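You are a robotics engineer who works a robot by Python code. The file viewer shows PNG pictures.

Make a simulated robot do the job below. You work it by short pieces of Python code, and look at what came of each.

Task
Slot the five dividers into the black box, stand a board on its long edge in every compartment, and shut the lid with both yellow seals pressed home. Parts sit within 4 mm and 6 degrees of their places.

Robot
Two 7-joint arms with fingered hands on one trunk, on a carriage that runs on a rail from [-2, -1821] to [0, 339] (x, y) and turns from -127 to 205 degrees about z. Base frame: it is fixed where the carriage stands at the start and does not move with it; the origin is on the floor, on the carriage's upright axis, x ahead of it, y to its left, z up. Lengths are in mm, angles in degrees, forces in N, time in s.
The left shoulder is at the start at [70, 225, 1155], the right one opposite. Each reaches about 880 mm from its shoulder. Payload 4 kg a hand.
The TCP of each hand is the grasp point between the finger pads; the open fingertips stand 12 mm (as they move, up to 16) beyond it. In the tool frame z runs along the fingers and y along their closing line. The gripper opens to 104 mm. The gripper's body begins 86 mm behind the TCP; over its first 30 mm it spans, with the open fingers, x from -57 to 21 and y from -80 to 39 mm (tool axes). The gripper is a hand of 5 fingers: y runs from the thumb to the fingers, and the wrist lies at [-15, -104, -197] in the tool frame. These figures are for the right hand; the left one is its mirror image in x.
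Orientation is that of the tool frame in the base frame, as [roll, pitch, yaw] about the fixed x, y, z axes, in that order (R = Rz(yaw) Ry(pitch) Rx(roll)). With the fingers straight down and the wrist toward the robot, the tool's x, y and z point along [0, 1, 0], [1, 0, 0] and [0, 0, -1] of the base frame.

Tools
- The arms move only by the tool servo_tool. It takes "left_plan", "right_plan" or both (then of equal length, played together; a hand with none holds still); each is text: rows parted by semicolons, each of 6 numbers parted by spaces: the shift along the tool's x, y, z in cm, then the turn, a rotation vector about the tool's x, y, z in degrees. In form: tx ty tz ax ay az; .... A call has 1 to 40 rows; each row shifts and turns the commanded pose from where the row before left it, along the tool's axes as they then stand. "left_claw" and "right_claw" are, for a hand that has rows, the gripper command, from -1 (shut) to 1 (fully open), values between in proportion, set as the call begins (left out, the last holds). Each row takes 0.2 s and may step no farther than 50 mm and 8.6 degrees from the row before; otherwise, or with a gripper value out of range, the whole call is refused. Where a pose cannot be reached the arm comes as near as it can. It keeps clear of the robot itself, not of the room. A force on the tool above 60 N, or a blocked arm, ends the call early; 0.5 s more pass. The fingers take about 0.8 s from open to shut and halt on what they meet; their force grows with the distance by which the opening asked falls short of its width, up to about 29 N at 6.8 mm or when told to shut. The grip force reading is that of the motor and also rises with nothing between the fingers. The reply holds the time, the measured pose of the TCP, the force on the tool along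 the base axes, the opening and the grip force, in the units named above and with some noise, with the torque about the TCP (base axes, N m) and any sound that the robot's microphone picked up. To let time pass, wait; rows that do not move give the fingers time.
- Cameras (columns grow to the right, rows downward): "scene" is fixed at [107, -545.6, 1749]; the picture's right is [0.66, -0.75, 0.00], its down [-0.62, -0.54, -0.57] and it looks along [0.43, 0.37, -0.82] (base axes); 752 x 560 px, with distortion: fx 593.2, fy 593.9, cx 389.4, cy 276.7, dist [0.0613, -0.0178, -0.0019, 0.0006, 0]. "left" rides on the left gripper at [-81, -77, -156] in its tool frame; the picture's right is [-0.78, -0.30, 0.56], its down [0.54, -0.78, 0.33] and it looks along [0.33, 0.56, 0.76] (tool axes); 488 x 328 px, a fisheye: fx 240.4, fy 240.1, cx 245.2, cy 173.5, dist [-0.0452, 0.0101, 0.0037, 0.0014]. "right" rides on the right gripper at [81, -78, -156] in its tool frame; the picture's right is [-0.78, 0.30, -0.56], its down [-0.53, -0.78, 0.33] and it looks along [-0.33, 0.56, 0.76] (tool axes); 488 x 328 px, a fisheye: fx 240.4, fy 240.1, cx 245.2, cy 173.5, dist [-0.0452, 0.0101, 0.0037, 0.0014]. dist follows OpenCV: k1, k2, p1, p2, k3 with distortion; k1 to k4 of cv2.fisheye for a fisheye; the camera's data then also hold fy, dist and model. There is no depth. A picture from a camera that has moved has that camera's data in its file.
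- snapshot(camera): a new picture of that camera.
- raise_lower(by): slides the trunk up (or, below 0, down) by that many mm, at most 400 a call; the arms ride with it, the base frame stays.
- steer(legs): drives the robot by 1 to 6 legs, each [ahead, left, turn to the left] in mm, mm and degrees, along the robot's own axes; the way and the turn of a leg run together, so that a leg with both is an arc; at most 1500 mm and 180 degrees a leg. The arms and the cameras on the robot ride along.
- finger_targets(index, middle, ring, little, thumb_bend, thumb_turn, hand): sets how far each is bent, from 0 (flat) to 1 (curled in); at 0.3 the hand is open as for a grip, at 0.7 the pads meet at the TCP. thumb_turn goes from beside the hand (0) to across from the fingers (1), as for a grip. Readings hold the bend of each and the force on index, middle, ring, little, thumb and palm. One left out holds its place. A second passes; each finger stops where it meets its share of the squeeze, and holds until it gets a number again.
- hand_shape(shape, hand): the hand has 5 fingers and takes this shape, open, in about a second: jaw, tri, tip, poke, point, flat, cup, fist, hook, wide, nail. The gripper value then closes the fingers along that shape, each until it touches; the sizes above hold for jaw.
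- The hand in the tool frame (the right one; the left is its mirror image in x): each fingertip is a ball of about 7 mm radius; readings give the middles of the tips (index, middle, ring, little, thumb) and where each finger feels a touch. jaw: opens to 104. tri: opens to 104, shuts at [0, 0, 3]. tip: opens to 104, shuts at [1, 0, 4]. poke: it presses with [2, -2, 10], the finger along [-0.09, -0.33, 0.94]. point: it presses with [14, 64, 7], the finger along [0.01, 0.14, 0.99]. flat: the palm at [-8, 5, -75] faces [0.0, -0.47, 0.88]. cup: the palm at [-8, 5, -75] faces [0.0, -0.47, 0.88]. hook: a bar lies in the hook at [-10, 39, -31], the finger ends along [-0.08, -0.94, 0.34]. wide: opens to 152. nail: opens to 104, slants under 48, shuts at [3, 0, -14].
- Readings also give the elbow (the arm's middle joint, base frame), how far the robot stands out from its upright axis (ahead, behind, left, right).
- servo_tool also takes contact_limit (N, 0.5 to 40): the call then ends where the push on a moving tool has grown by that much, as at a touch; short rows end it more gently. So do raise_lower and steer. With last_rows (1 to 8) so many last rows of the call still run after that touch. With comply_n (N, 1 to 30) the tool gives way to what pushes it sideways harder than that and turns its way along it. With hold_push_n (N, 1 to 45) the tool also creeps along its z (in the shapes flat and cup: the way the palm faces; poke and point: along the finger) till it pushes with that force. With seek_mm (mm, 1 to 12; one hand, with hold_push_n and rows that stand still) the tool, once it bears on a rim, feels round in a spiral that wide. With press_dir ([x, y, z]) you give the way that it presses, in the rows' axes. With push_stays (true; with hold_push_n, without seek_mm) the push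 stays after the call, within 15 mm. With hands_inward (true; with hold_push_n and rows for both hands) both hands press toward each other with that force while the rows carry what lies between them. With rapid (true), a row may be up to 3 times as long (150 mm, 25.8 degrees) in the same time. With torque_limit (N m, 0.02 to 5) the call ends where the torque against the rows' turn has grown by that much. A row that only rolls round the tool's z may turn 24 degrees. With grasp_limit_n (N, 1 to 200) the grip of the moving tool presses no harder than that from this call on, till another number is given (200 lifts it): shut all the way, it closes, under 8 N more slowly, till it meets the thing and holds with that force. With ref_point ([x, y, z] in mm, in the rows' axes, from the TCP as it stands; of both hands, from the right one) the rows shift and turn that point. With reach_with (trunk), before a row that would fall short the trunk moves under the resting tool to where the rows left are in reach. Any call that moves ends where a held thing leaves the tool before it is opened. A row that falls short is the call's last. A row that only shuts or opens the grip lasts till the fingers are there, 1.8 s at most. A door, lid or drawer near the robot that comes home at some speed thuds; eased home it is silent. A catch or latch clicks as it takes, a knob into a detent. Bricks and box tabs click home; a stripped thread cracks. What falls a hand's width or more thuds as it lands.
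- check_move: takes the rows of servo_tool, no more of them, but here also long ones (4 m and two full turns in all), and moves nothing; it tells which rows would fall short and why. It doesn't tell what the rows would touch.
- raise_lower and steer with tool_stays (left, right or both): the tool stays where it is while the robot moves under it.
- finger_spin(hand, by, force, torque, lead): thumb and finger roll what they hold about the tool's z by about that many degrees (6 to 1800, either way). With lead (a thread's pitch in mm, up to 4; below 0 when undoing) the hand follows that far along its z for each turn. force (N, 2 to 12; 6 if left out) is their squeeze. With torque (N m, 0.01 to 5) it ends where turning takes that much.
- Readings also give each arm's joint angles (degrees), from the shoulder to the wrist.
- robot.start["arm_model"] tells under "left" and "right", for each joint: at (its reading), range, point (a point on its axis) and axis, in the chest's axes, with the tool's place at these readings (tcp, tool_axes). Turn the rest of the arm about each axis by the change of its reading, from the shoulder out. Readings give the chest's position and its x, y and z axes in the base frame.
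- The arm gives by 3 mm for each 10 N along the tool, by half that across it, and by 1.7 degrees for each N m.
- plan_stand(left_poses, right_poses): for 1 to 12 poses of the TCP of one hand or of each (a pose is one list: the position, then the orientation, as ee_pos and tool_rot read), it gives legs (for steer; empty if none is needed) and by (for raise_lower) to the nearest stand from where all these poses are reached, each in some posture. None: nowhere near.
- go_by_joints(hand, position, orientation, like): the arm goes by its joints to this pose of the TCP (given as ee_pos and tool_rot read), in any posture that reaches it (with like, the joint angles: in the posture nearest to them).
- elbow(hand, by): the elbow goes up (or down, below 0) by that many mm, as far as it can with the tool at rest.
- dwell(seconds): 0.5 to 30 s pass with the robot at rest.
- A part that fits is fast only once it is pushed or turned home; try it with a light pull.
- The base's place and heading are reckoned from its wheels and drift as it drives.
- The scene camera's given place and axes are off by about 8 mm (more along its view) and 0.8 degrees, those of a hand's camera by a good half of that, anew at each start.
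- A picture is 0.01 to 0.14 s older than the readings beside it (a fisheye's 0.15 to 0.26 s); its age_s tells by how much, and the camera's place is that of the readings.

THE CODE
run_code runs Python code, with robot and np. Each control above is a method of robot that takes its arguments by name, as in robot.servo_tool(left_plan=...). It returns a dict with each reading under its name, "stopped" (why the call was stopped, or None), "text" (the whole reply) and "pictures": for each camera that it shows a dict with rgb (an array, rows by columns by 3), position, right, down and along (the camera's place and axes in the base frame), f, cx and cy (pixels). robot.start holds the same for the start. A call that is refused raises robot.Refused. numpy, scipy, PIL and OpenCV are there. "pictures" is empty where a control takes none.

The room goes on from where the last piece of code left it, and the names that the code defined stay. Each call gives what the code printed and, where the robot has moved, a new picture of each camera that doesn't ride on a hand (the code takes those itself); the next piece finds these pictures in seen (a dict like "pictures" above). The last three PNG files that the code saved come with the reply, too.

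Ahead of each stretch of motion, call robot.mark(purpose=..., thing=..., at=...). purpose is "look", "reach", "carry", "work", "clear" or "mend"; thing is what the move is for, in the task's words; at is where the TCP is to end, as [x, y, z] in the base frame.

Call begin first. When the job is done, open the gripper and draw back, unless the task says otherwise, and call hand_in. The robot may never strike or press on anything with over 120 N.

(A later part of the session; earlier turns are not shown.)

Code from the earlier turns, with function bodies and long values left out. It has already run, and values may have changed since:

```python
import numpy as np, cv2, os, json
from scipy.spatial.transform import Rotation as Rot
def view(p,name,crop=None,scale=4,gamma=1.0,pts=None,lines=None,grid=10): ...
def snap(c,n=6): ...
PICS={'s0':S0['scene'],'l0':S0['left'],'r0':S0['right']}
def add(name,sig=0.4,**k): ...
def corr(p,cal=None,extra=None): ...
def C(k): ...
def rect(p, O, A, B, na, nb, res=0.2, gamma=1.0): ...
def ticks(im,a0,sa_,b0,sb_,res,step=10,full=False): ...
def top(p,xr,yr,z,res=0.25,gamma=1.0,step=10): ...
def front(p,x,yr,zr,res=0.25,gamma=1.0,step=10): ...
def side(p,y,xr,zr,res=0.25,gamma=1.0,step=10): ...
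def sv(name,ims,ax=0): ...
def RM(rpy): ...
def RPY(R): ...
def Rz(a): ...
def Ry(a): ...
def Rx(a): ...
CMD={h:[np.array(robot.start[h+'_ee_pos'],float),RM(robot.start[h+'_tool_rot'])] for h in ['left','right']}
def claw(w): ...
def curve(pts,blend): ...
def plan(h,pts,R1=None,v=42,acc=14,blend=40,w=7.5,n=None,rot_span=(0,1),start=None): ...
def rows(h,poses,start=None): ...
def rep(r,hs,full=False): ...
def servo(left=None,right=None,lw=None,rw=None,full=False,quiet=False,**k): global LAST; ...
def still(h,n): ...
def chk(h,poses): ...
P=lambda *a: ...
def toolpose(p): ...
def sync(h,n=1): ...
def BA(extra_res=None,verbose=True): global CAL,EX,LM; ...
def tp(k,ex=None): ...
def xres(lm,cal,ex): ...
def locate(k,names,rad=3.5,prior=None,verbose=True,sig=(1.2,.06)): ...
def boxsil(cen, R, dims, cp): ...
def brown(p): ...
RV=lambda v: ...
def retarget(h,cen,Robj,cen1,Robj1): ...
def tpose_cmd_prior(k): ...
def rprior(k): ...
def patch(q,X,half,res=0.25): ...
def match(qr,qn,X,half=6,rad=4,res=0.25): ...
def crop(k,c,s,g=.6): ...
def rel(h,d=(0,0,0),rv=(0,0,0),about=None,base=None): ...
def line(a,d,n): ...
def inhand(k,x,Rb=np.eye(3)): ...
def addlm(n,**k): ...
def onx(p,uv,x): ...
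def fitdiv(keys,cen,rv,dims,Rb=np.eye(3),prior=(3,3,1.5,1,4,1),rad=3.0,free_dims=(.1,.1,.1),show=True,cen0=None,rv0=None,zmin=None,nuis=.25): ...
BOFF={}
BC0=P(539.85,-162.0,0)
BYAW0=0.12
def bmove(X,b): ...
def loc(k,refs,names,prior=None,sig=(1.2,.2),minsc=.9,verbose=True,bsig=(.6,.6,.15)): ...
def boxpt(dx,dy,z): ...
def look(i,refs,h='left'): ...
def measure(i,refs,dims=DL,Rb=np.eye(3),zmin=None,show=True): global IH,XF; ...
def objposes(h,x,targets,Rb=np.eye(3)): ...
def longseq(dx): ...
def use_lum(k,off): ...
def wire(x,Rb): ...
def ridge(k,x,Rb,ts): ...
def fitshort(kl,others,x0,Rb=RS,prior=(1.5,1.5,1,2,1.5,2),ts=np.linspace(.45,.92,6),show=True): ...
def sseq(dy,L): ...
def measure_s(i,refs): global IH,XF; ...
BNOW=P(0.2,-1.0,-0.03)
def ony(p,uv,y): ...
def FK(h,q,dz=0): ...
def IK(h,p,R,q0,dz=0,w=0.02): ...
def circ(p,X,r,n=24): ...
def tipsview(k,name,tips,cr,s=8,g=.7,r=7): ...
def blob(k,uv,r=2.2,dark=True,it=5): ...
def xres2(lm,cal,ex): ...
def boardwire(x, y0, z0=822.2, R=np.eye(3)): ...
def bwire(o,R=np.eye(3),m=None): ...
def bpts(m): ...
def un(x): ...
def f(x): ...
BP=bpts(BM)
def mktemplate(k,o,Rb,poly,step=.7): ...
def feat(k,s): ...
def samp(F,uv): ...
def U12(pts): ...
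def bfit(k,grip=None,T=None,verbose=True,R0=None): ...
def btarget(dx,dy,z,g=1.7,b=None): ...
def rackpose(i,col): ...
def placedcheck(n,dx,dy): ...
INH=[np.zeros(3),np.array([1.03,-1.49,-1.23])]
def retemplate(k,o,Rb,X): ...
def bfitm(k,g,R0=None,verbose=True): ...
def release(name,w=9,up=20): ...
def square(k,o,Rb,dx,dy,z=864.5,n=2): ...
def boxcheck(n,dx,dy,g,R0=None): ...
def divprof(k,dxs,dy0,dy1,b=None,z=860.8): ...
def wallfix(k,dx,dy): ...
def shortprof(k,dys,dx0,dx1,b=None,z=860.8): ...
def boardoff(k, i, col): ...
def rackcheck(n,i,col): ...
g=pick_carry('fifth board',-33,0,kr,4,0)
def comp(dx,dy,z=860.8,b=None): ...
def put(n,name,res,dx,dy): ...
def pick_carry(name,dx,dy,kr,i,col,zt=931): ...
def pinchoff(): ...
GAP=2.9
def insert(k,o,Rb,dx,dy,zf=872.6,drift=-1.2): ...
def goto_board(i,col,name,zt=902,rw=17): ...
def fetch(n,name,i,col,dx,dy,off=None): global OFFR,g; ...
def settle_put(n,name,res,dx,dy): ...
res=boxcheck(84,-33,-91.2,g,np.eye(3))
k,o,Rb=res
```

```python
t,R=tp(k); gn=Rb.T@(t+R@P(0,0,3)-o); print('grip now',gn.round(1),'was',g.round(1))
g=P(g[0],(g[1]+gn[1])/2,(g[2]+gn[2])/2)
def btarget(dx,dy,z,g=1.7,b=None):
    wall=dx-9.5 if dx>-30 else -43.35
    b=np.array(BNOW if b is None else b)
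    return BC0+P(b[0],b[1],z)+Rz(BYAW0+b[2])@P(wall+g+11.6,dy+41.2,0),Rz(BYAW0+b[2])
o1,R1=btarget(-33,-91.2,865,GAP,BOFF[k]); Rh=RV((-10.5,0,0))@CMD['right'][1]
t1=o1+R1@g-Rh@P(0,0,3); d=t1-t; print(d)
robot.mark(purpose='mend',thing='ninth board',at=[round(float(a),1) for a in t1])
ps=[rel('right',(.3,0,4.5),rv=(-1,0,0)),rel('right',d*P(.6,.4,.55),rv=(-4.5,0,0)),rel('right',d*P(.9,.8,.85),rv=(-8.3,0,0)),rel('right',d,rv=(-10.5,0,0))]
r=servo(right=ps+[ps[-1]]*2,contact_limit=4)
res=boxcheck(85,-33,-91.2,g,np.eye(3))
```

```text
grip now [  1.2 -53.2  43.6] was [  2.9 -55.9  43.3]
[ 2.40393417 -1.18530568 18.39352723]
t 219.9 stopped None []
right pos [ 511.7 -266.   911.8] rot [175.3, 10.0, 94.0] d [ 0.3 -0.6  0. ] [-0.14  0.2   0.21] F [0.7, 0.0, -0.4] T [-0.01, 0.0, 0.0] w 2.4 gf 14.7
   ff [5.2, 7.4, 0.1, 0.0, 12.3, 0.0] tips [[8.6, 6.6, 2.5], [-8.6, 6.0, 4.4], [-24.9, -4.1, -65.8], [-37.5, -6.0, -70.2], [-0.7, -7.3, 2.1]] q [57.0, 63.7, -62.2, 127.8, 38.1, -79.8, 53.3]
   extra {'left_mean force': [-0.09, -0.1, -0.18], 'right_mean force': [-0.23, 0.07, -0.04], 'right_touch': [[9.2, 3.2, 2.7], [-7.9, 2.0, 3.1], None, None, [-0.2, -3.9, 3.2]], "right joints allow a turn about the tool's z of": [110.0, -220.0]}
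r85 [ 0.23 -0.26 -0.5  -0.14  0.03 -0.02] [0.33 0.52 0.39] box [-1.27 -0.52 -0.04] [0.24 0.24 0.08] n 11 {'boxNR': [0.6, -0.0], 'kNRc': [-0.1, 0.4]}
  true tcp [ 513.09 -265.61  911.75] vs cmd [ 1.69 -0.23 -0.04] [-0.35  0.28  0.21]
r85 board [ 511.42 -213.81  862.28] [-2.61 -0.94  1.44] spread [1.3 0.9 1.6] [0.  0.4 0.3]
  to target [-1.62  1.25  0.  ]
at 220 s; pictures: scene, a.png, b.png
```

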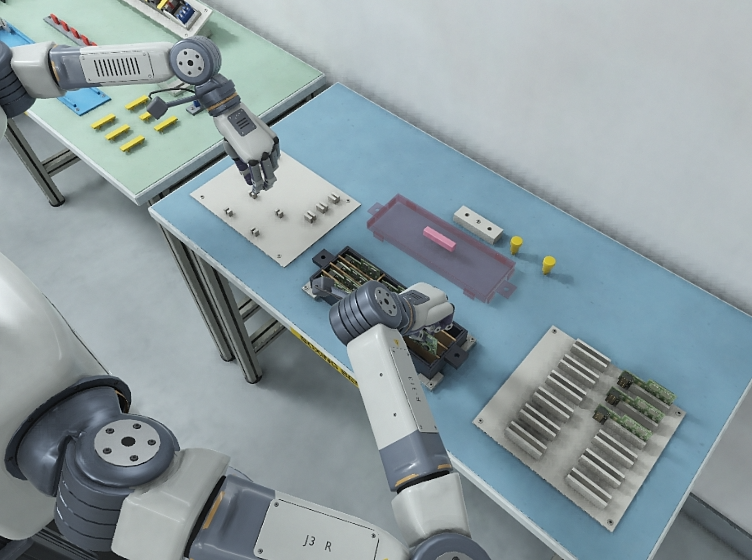

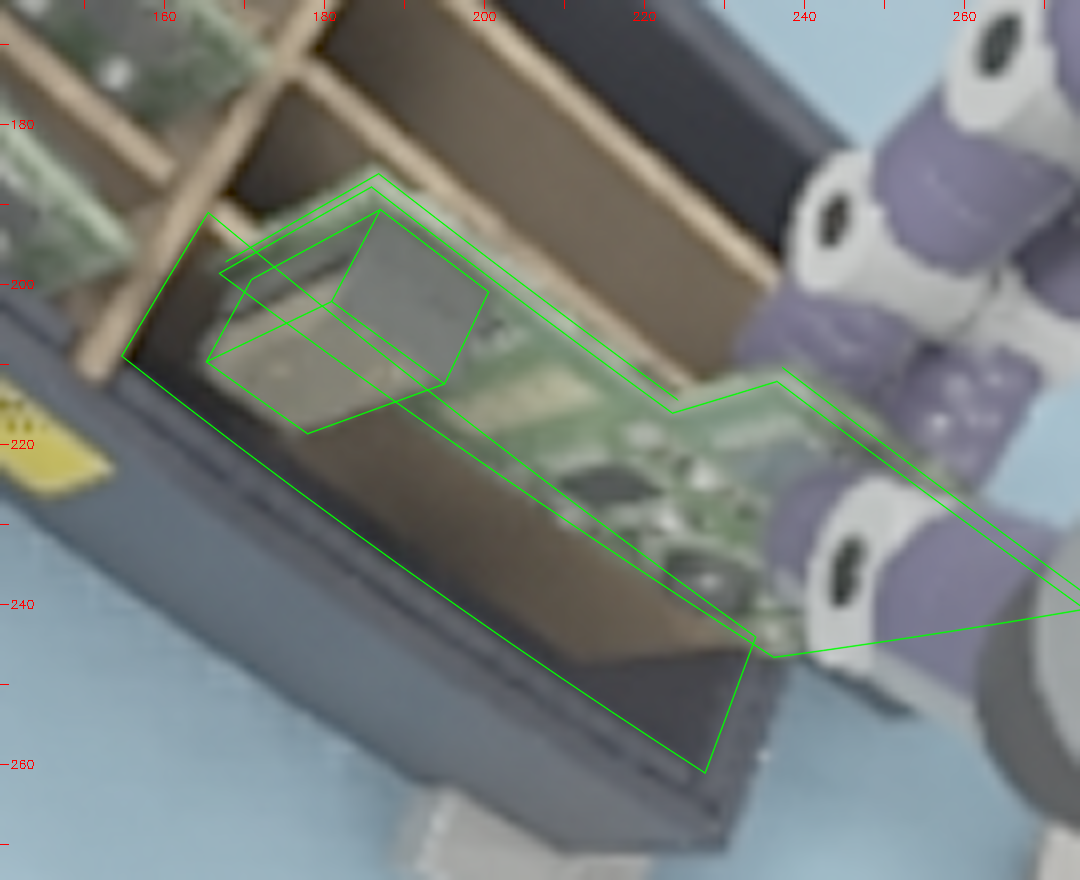

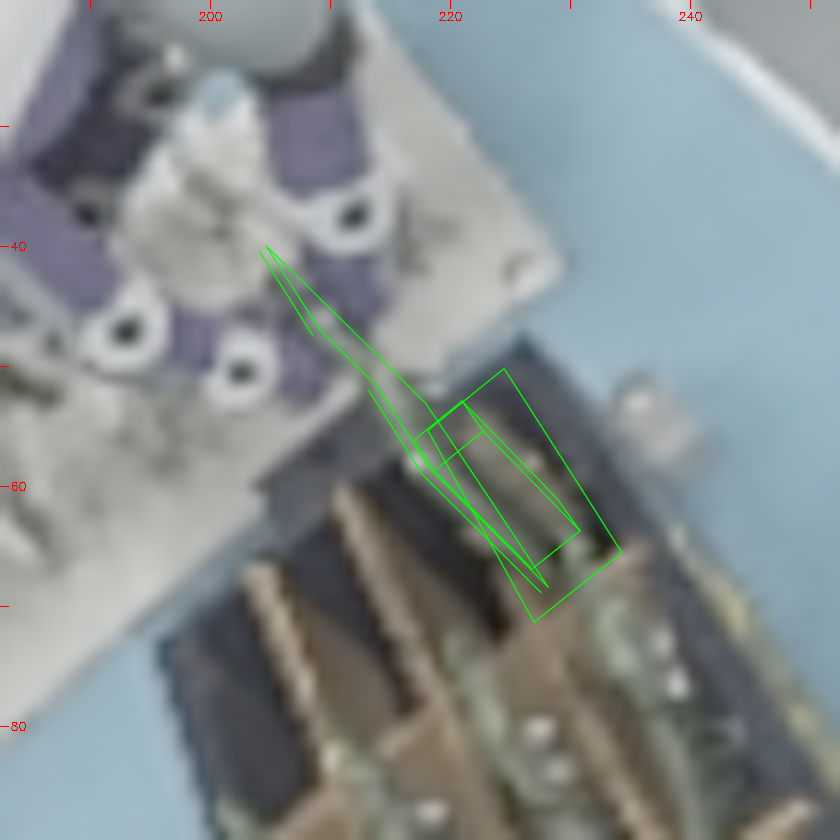

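```python
R1=square(*res,-33,-91.2,z=864,n=2); res=boxcheck(86,-33,-91.2,g,R1)
k,o,Rb=res
print(divprof(k,(0,22),-69,-51),shortprof(k,(-45.5,),3,19),shortprof(k,(-45.5,),-40,-26))
print({n:(o+Rb@BP[n]).round(1).tolist() for n in ('bot','top','fb','cFBL','cFBR','cTFL')}, np.round(comp(-33,-91.2,b=BOFF[k])[:4],1))
view(C(k),'c.png',crop=(145,178,205,228),scale=20,gamma=.6,lines=bwire(o,Rb)+[comp(-33,-91.2,b=BOFF[k])])
```

```text
t 220.8 stopped None []
right pos [ 508.4 -267.4  911.3] rot [176.0, 7.3, 92.9] d [-0.6 -1.   0.2] [-0.08  0.51  0.37] F [0.0, 0.6, 0.1] T [0.01, 0.01, 0.02] w 2.4 gf 14.8
   ff [5.2, 7.4, 0.0, 0.0, 12.3, 0.0] tips [[8.6, 6.6, 2.5], [-8.6, 6.0, 4.4], [-24.9, -4.1, -65.8], [-37.5, -6.0, -70.2], [-0.7, -7.3, 2.1]] q [56.3, 65.1, -61.1, 127.9, 40.4, -78.2, 54.8]
   extra {'left_mean force': [-0.16, 0.1, -0.14], 'right_mean force': [0.02, 0.01, -0.06], 'right_touch': [[9.2, 3.1, 3.0], [-8.0, 1.8, 2.5], None, None, [-0.3, -3.6, 2.8]], "right joints allow a turn about the tool's z of": [110.0, -220.0]}
r86 [-0.6  -0.    0.88  0.07 -0.06  0.06] [0.22 0.47 0.21] box [-1.03 -0.08 -0.13] [0.18 0.2  0.06] n 13 {}
  true tcp [ 509.19 -267.06  911.9 ] vs cmd [ 0.2  -0.7   0.81] [-0.03  0.49  0.35]
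r86 board [ 507.74 -212.57  865.53] [ 0.27 -0.35  0.3 ] spread [0.9 0.6 1.2] [0.  0.3 0.2]
  to target [2.23 0.5  0.  ]
[(np.float64(-1.5), np.float64(1.8)), (np.float64(21.1), np.float64(24.5))] [(-46.9, -43.9)] [(-47.1, -44.0)]
{'bot': [507.7, -212.6, 865.5], 'top': [507.5, -212.7, 900.3], 'fb': [507.4, -296.4, 865.1], 'cFBL': [496.1, -215.2, 869.0], 'cFBR': [496.2, -228.6, 869.0], 'cTFL': [495.9, -215.3, 897.9]} [[ 495.4 -297.4  860.8]
 [ 515.3 -297.4  860.8]
 [ 515.3 -209.2  860.8]
 [ 495.5 -209.2  860.8]]
at 221 s; pictures: scene, a.png, b.png, c.png
```

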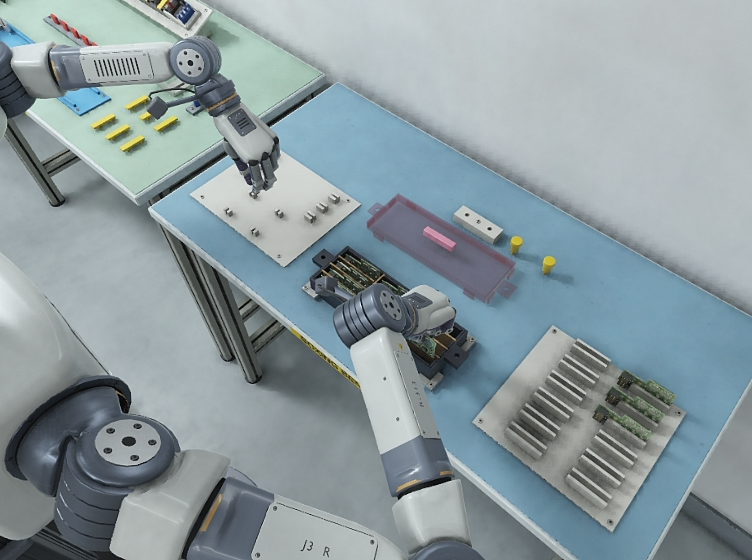

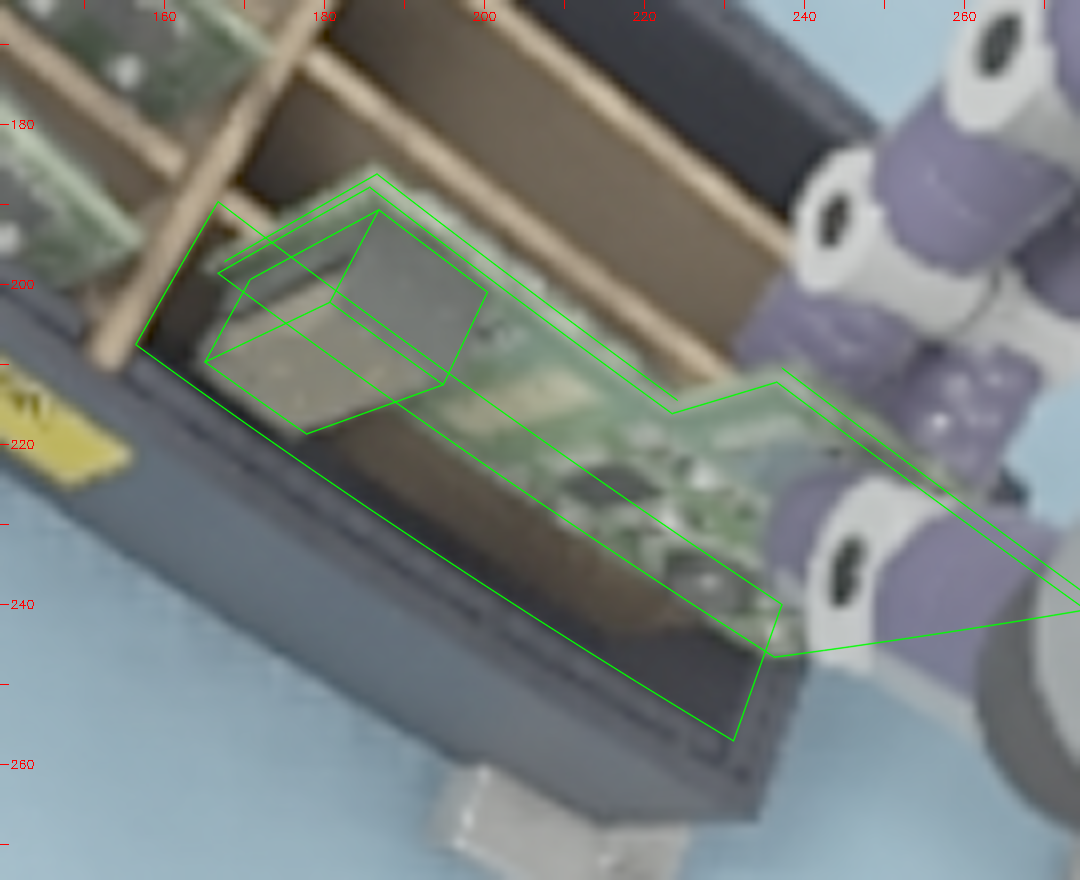

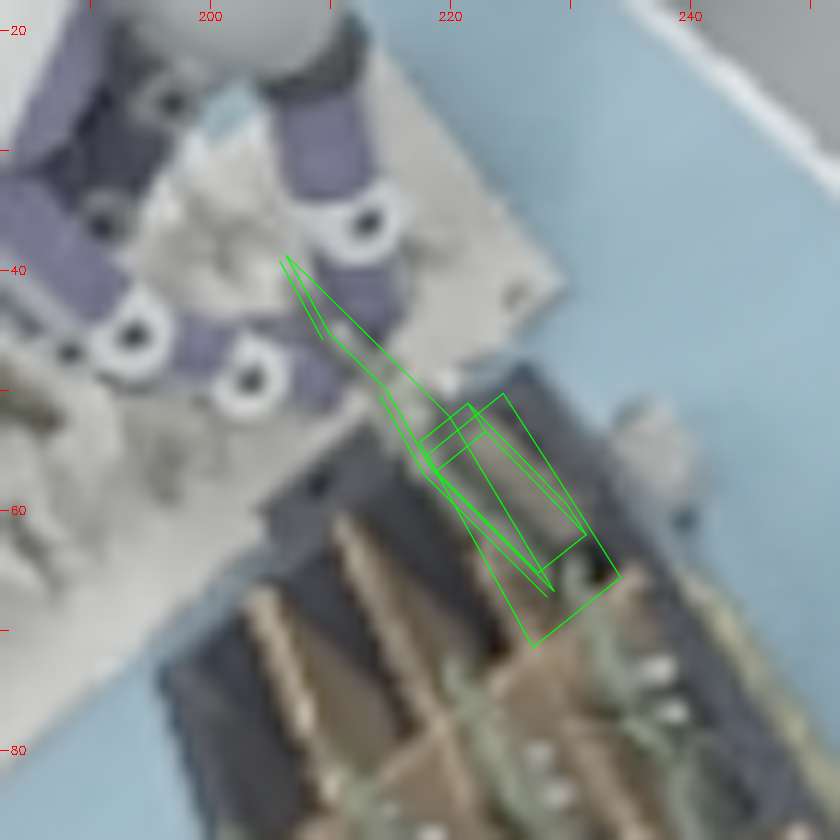

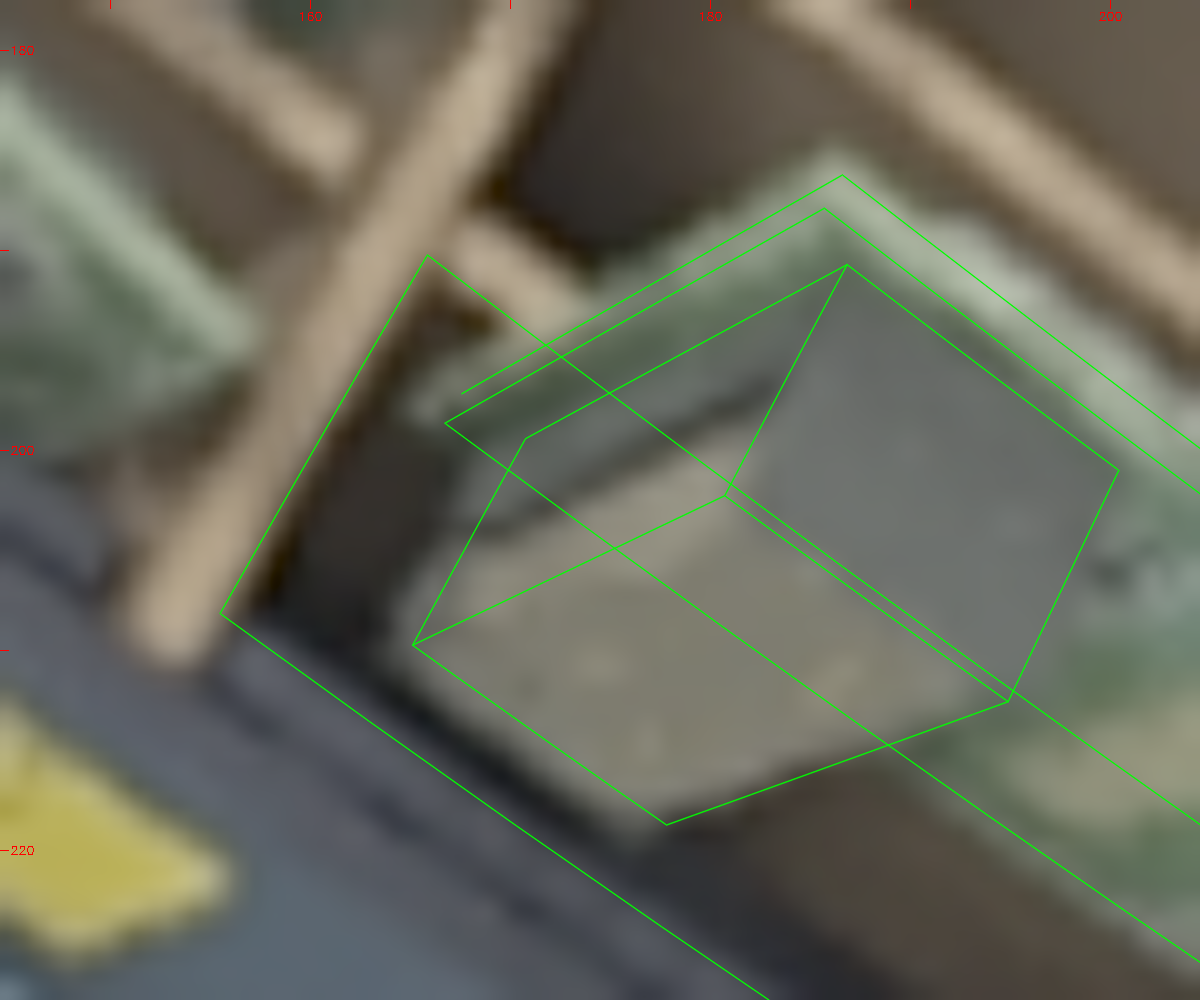

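```python
robot.mark(purpose='carry',thing='ninth board',at=[512,-267,873])
print(put(87,'ninth board',(k,o+P(-.6,.8,0),RV((.8,0,0))@Rb),-33,-91.2))
```

```text
t 222.4 stopped stopped in row 6 (right hand): the force on the tool changed by as much as was asked; the commanded pose now lies on the row's line, as far along as the tool got []
right pos [ 510.6 -266.7  903.9] rot [175.8, 8.2, 92.4] d [ 0.3 -0.9 31.9] [0.1  0.32 0.2 ] F [0.0, 0.9, 0.4] T [0.0, -0.03, 0.02] w 2.4 gf 14.6
   ff [6.3, 6.4, 0.0, 0.0, 12.7, 0.0] tips [[8.9, 8.3, 4.1], [-10.1, 5.6, 2.4], [-24.9, -4.1, -65.8], [-37.5, -6.0, -70.2], [-0.5, -7.5, 2.6]] q [55.5, 63.9, -61.8, 127.2, 38.2, -78.8, 55.3]
   extra {'right_touch': [[10.9, 2.9, 4.4], [-9.6, 2.0, 2.7], None, None, [-0.1, -3.9, 3.2]], "right joints allow a turn about the tool's z of": [110.0, -220.0], 'stopped in row 6 (right hand)': "the force on the tool changed by as much as was asked; the commanded pose now lies on the row's line, as far along as the tool got"}
False
at 223 s; pictures: scene
```

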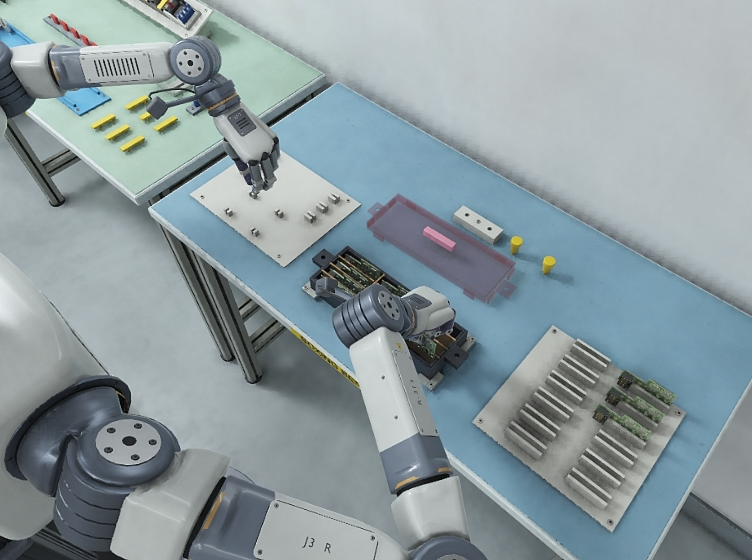

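```python
res=boxcheck(87,-33,-91.2,g,np.eye(3))
k,o,Rb=res
print({n:(o+Rb@BP[n]).round(1).tolist() for n in ('bot','top','fb','cFBL','cFBR','cTFL')}, np.round(comp(-33,-91.2,b=BOFF[k])[:4],1))
view(C(k),'a.png',crop=(145,175,265,275),scale=12,gamma=.55,lines=bwire(o,Rb)+[comp(-33,-91.2,b=BOFF[k])])
view(C(k),'c.png',crop=(145,175,265,275),scale=12,gamma=.55)
PICS['s87']=snap('scene',8)
view(C('s87'),'b.png',crop=(390,315,480,395),scale=12,gamma=.6,lines=bwire(o,Rb))
```

```text
r87 [ 1.03 -0.27 -0.09  0.02 -0.05  0.03] [0.31 0.53 0.34] box [-0.88 -0.46 -0.02] [0.24 0.25 0.07] n 12 {'labR': [-0.0, -0.7], 'kNR': [-0.6, -0.0], 'bNL': [-0.4, 0.3], 'boxNR': [0.7, 0.0], 'kNRc': [0.6, 0.7]}
  true tcp [ 513.03 -266.58  902.9 ] vs cmd [ 2.43  0.12 -1.  ] [ 0.09  0.08 -0.02]
r87 board [ 516.02 -213.47  855.62] [-0.79 -1.15 -3.49] spread [0.8 0.6 1.1] [0.  0.2 0.1]
  to target [-5.81  0.96  0.  ]
{'bot': [516.0, -213.5, 855.6], 'top': [515.3, -213.0, 890.4], 'fb': [510.1, -297.1, 856.7], 'cFBL': [504.2, -215.2, 859.0], 'cFBR': [503.4, -228.6, 859.2], 'cTFL': [503.6, -214.8, 887.9]} [[ 495.9 -297.8  860.8]
 [ 515.7 -297.8  860.8]
 [ 515.5 -209.6  860.8]
 [ 495.7 -209.6  860.8]]
at 223 s; pictures: a.png, c.png, b.png
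```

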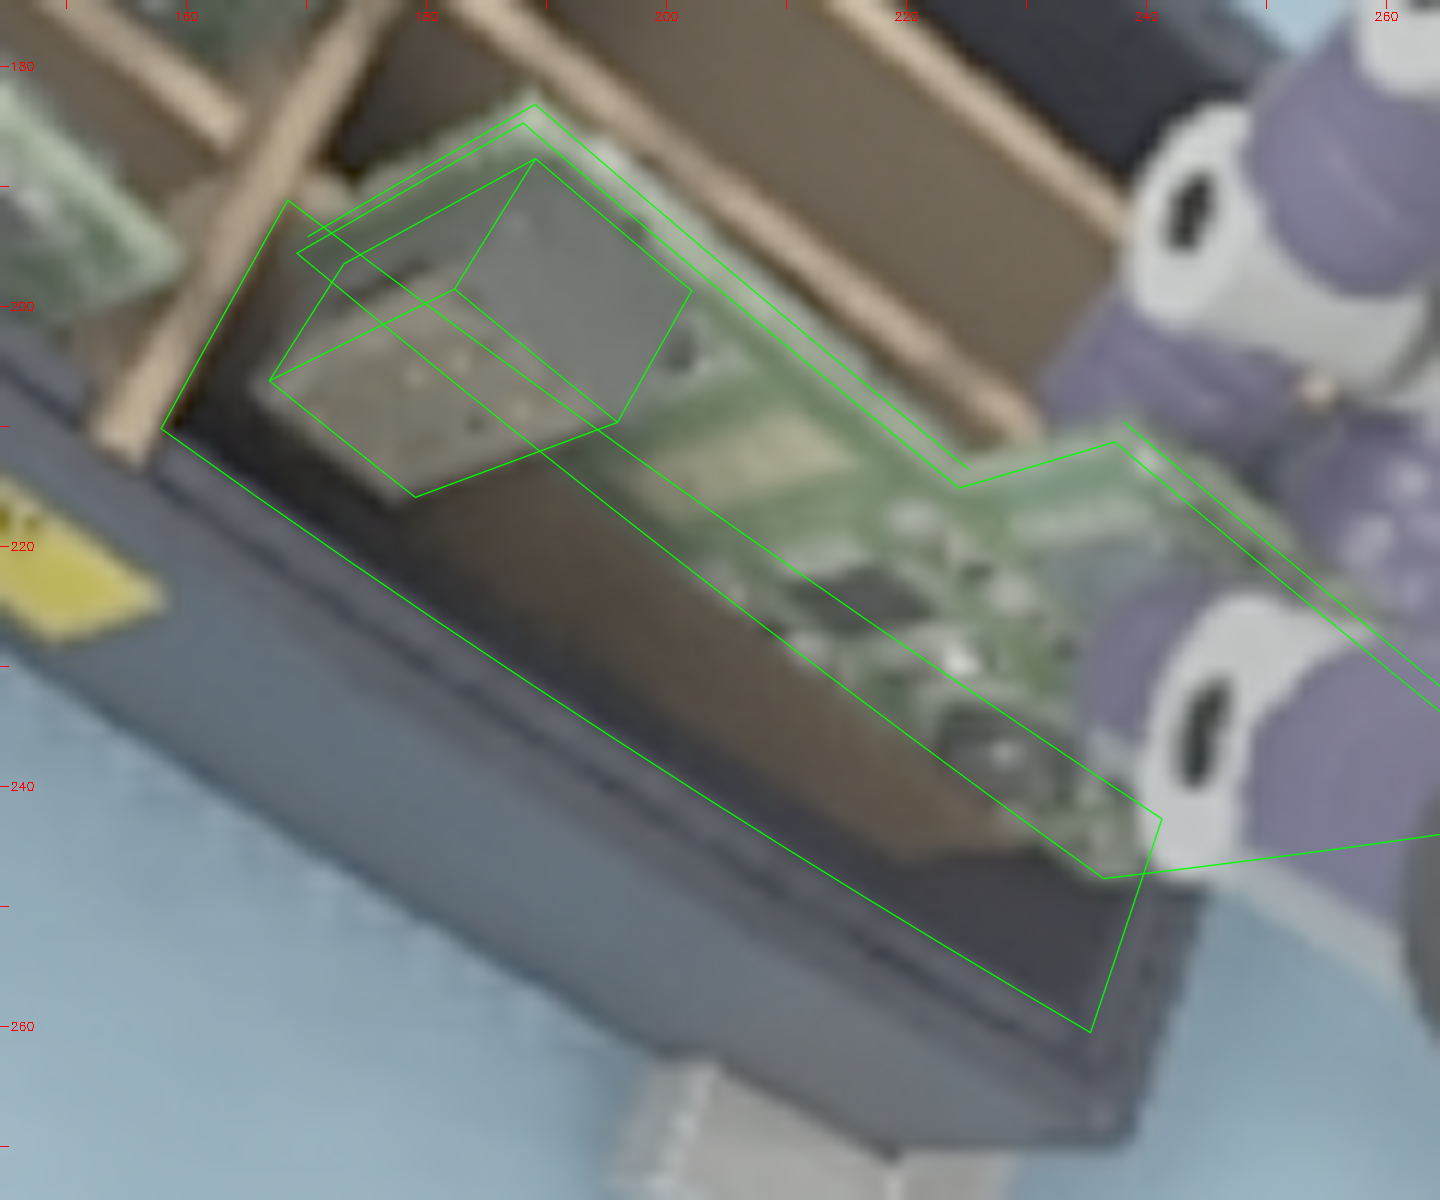

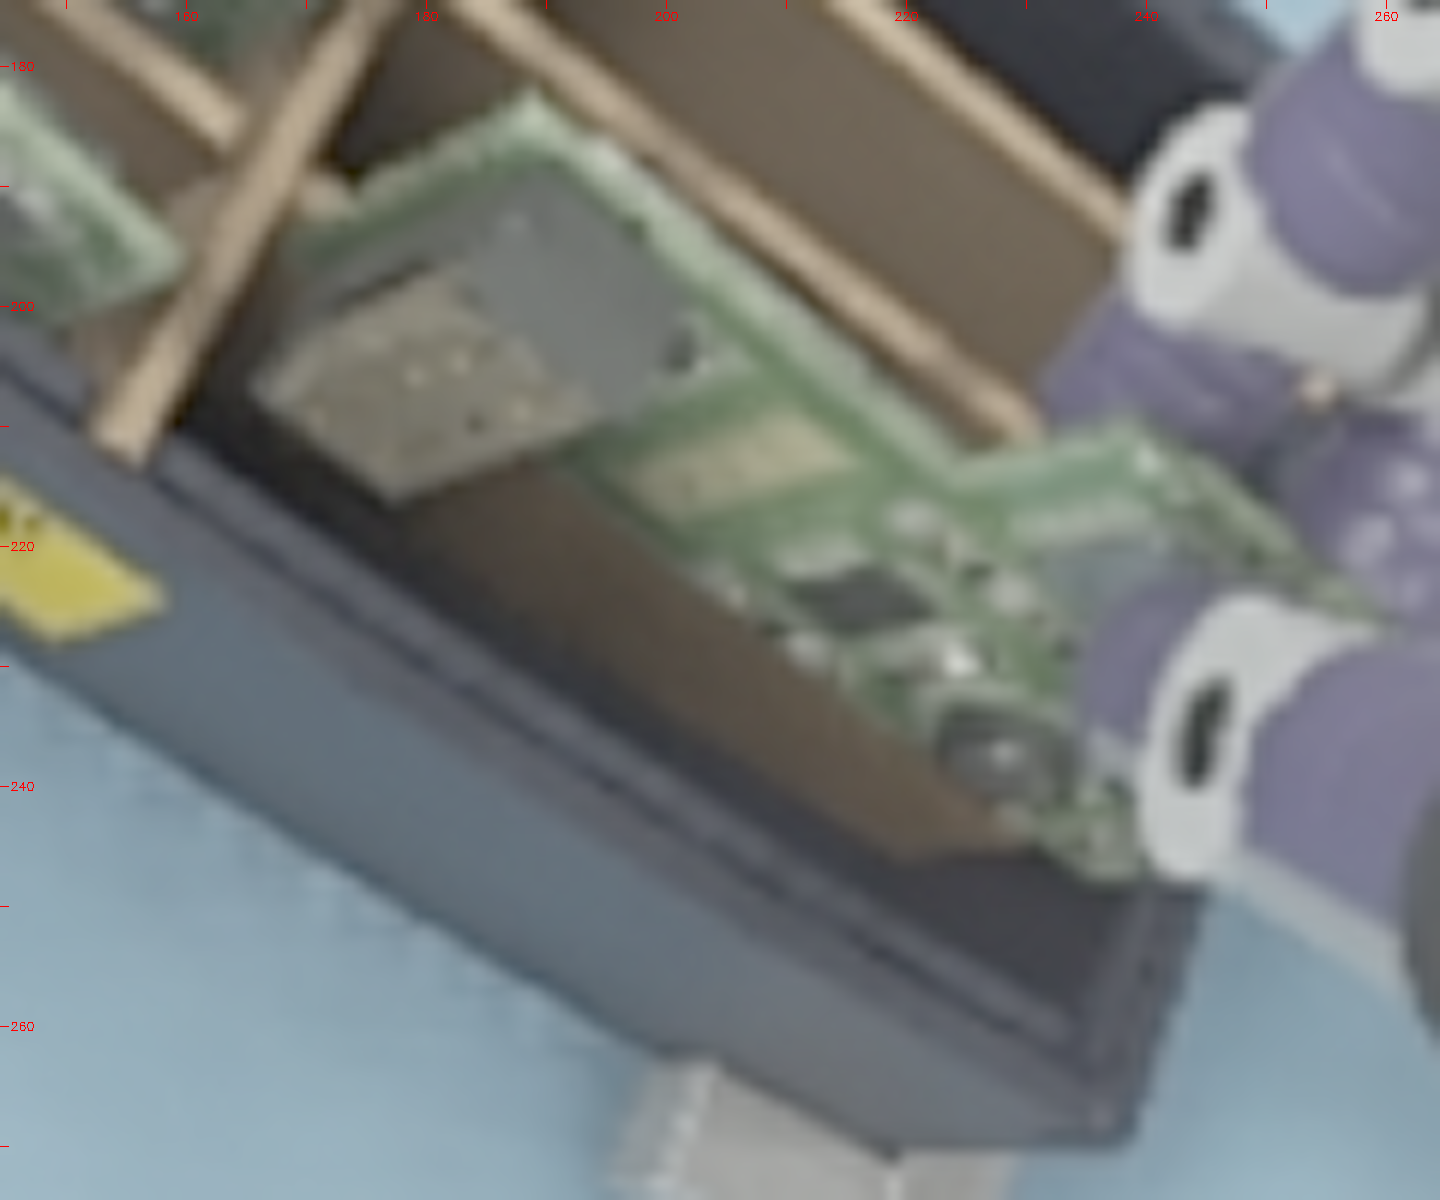

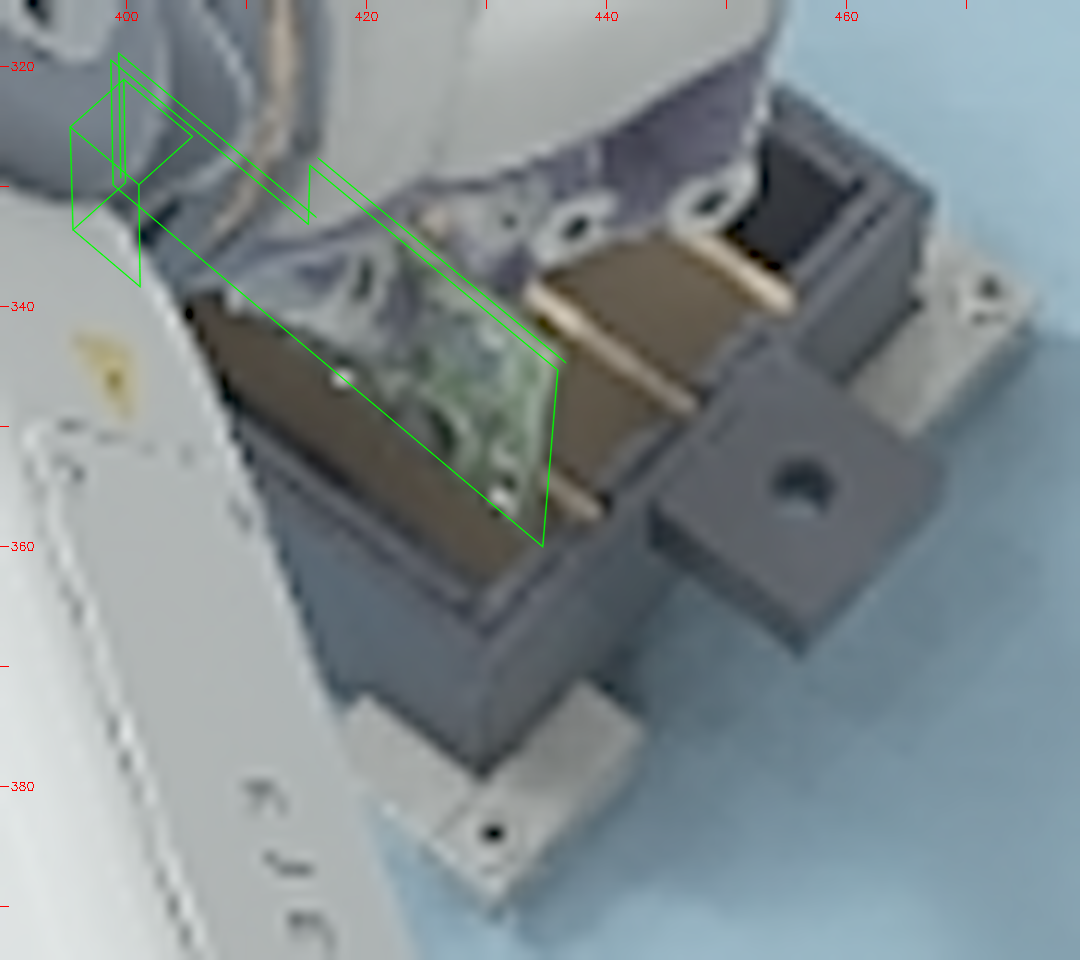

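```python
robot.mark(purpose='mend',thing='ninth board',at=[510.5,-266.5,904])
a=rel('right',(-2.4,0,1.5))
r=servo(right=[a,a,a])
res=boxcheck(88,-33,-91.2,g,np.eye(3))
k,o,Rb=res
print({n:(o+Rb@BP[n]).round(1).tolist() for n in ('bot','top','fb','cFBL','cFBR','cTFL')}, np.round(comp(-33,-91.2,b=BOFF[k])[:4],1))
view(C(k),'a.png',crop=(145,175,265,275),scale=11,gamma=.55,lines=bwire(o,Rb)+[comp(-33,-91.2,b=BOFF[k])])
```

```text
t 223.2 stopped None []
right pos [ 509.3 -266.6  904.5] rot [175.8, 8.2, 92.4] d [ 1.1  0.1 -0.9] [0. 0. 0.] F [-0.9, -0.3, -1.0] T [0.01, -0.02, 0.03] w 2.3 gf 14.8
   ff [6.3, 6.4, 0.0, 0.0, 12.6, 0.0] tips [[8.9, 8.3, 4.1], [-10.1, 5.6, 2.4], [-24.9, -4.1, -65.8], [-37.5, -6.0, -70.2], [-0.5, -7.5, 2.6]] q [55.5, 64.0, -61.7, 127.6, 38.2, -79.1, 55.5]
   extra {'left_mean force': [0.25, -0.01, -0.23], 'right_mean force': [-0.25, -0.5, -0.13], 'right_touch': [[10.0, 2.8, 4.0], [-9.4, 1.6, 3.1], None, None, [0.3, -3.4, 2.5]], "right joints allow a turn about the tool's z of": [110.0, -230.0]}
r88 [-1.09  0.17  0.42  0.09 -0.05  0.01] [0.31 0.5  0.35] box [-1.23 -0.84 -0.05] [0.23 0.24 0.07] n 12 {'bcNL': [-0.4, -0.1], 'boxNR': [0.9, -0.0], 'kNRc': [0.1, 0.6]}
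  true tcp [ 510.55 -266.46  903.55] vs cmd [ 2.35  0.24 -1.85] [ 0.12  0.02 -0.02]
r88 board [ 513.83 -213.91  855.33] [-1.72 -1.27 -3.79] spread [0.7 0.5 0.9] [0.1 0.3 0.3]
  to target [-4.01  1.04  0.  ]
{'bot': [513.8, -213.9, 855.3], 'top': [513.1, -212.8, 890.1], 'fb': [507.5, -297.5, 857.8], 'cFBL': [502.0, -215.6, 858.7], 'cFBR': [501.1, -229.0, 859.1], 'cTFL': [501.4, -214.7, 887.6]} [[ 495.4 -298.2  860.8]
 [ 515.3 -298.2  860.8]
 [ 515.2 -210.   860.8]
 [ 495.3 -210.   860.8]]
at 223 s; pictures: scene, b.png, a.png
```

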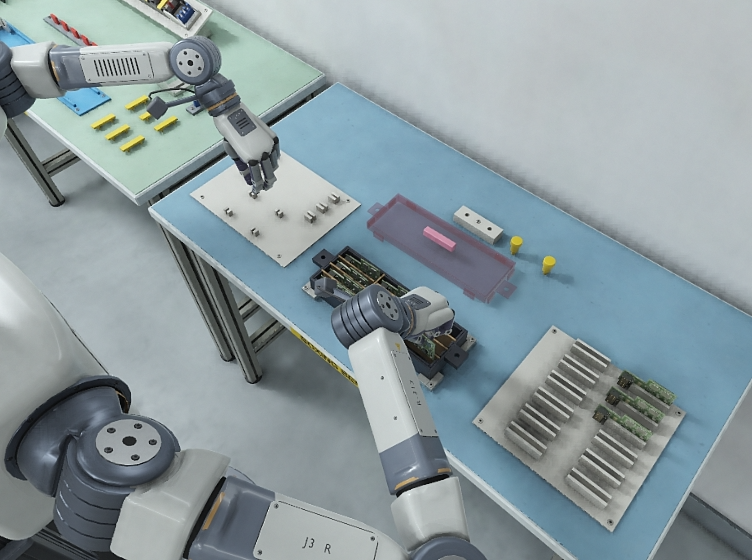

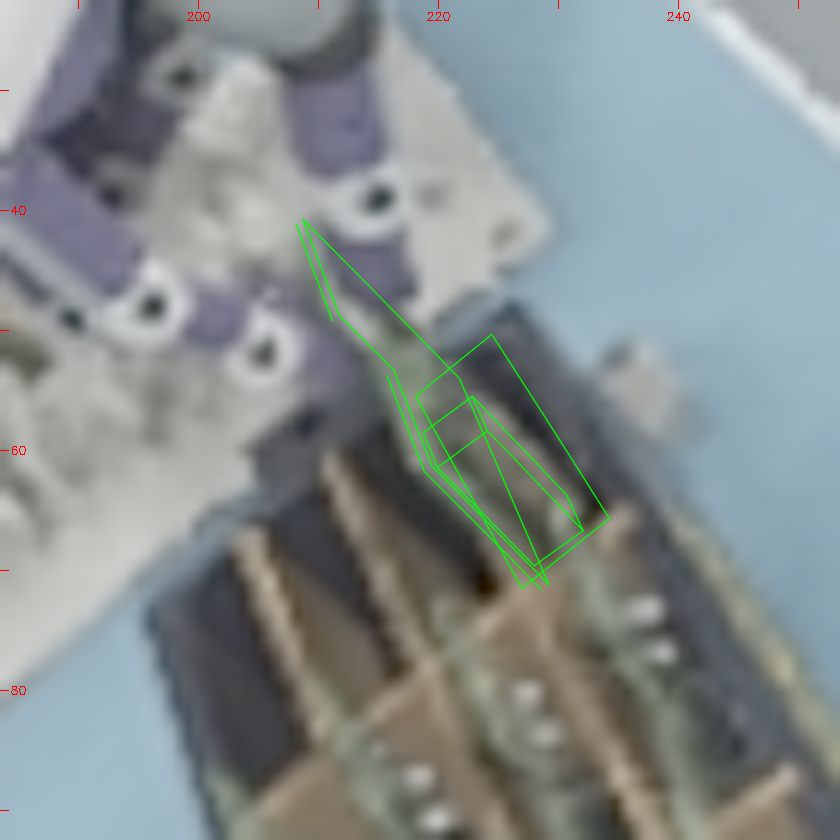

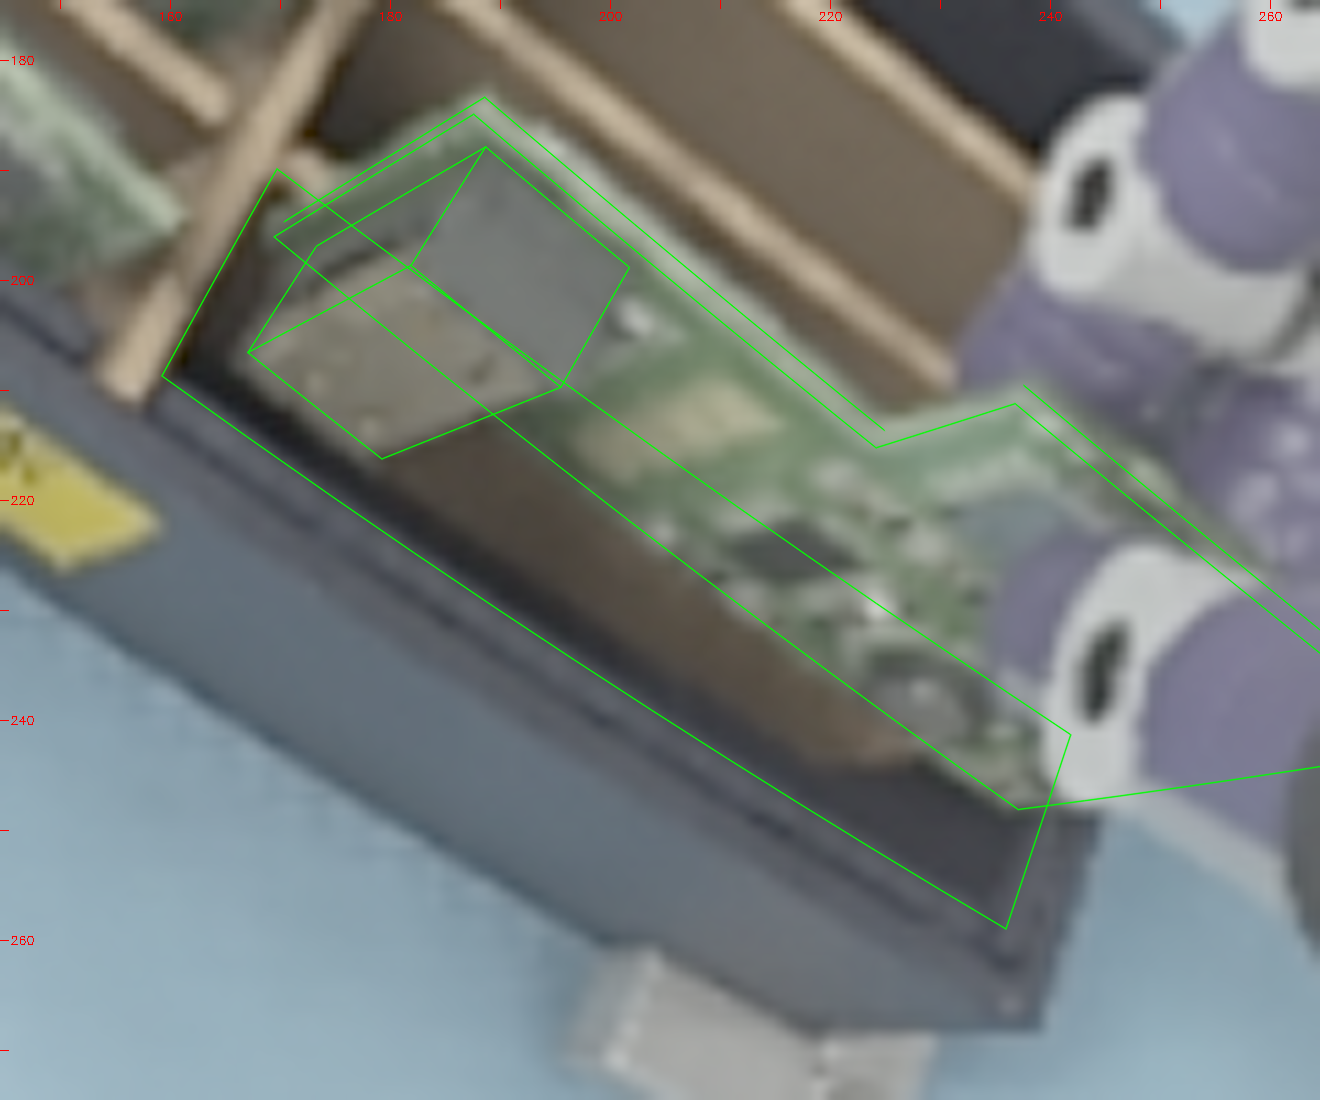

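```python
robot.mark(purpose='carry',thing='ninth board',at=[510,-267,873])
print(put(89,'ninth board',(k,o+P(0,.6,0),RV((.6,0,0))@Rb),-33,-91.2))
```

```text
t 225.8 stopped None []
right pos [ 507.9 -265.5  874.8] rot [176.5, 7.4, 96.6] d [0.6 1.8 0.1] [-0.36 -0.11  0.24] F [1.3, -0.2, 1.3] T [0.01, -0.06, -0.07] w 2.6 gf 14.5
   ff [6.8, 3.2, 0.0, 0.1, 8.0, 0.0] tips [[8.9, 8.3, 4.1], [-10.1, 5.6, 2.4], [-24.9, -4.1, -65.8], [-37.5, -6.0, -70.2], [-0.3, -6.8, 2.4]] q [51.6, 65.6, -62.8, 126.0, 36.8, -71.4, 52.6]
   extra {'right_touch': [[9.7, 5.1, 5.2], [-8.7, 1.8, 3.3], None, None, [-1.4, -4.5, 2.0]], "right joints allow a turn about the tool's z of": [110.0, -220.0]}
t 228.0 stopped None []
right pos [ 508.9 -267.5  894.2] rot [176.5, 7.4, 96.7] d [ 1.6 -0.2 -0.5] [-0.36 -0.11  0.34] F [-0.8, -1.1, 1.0] T [-0.02, 0.0, 0.02] w 7.8 gf 0.1
   ff [0.0, 0.0, 0.1, 0.0, 0.1, 0.1] tips [[7.8, 10.7, 2.9], [-9.0, 11.1, 4.5], [-25.7, -8.1, -57.1], [-36.6, -9.3, -63.6], [-0.2, -12.4, 3.3]] q [53.6, 65.9, -61.3, 127.0, 39.9, -73.6, 51.4]
   extra {"right joints allow a turn about the tool's z of": [110.0, -220.0]}
[-1.15 -0.02 -0.18]
True
at 228 s; pictures: scene, a.png, b.png
```

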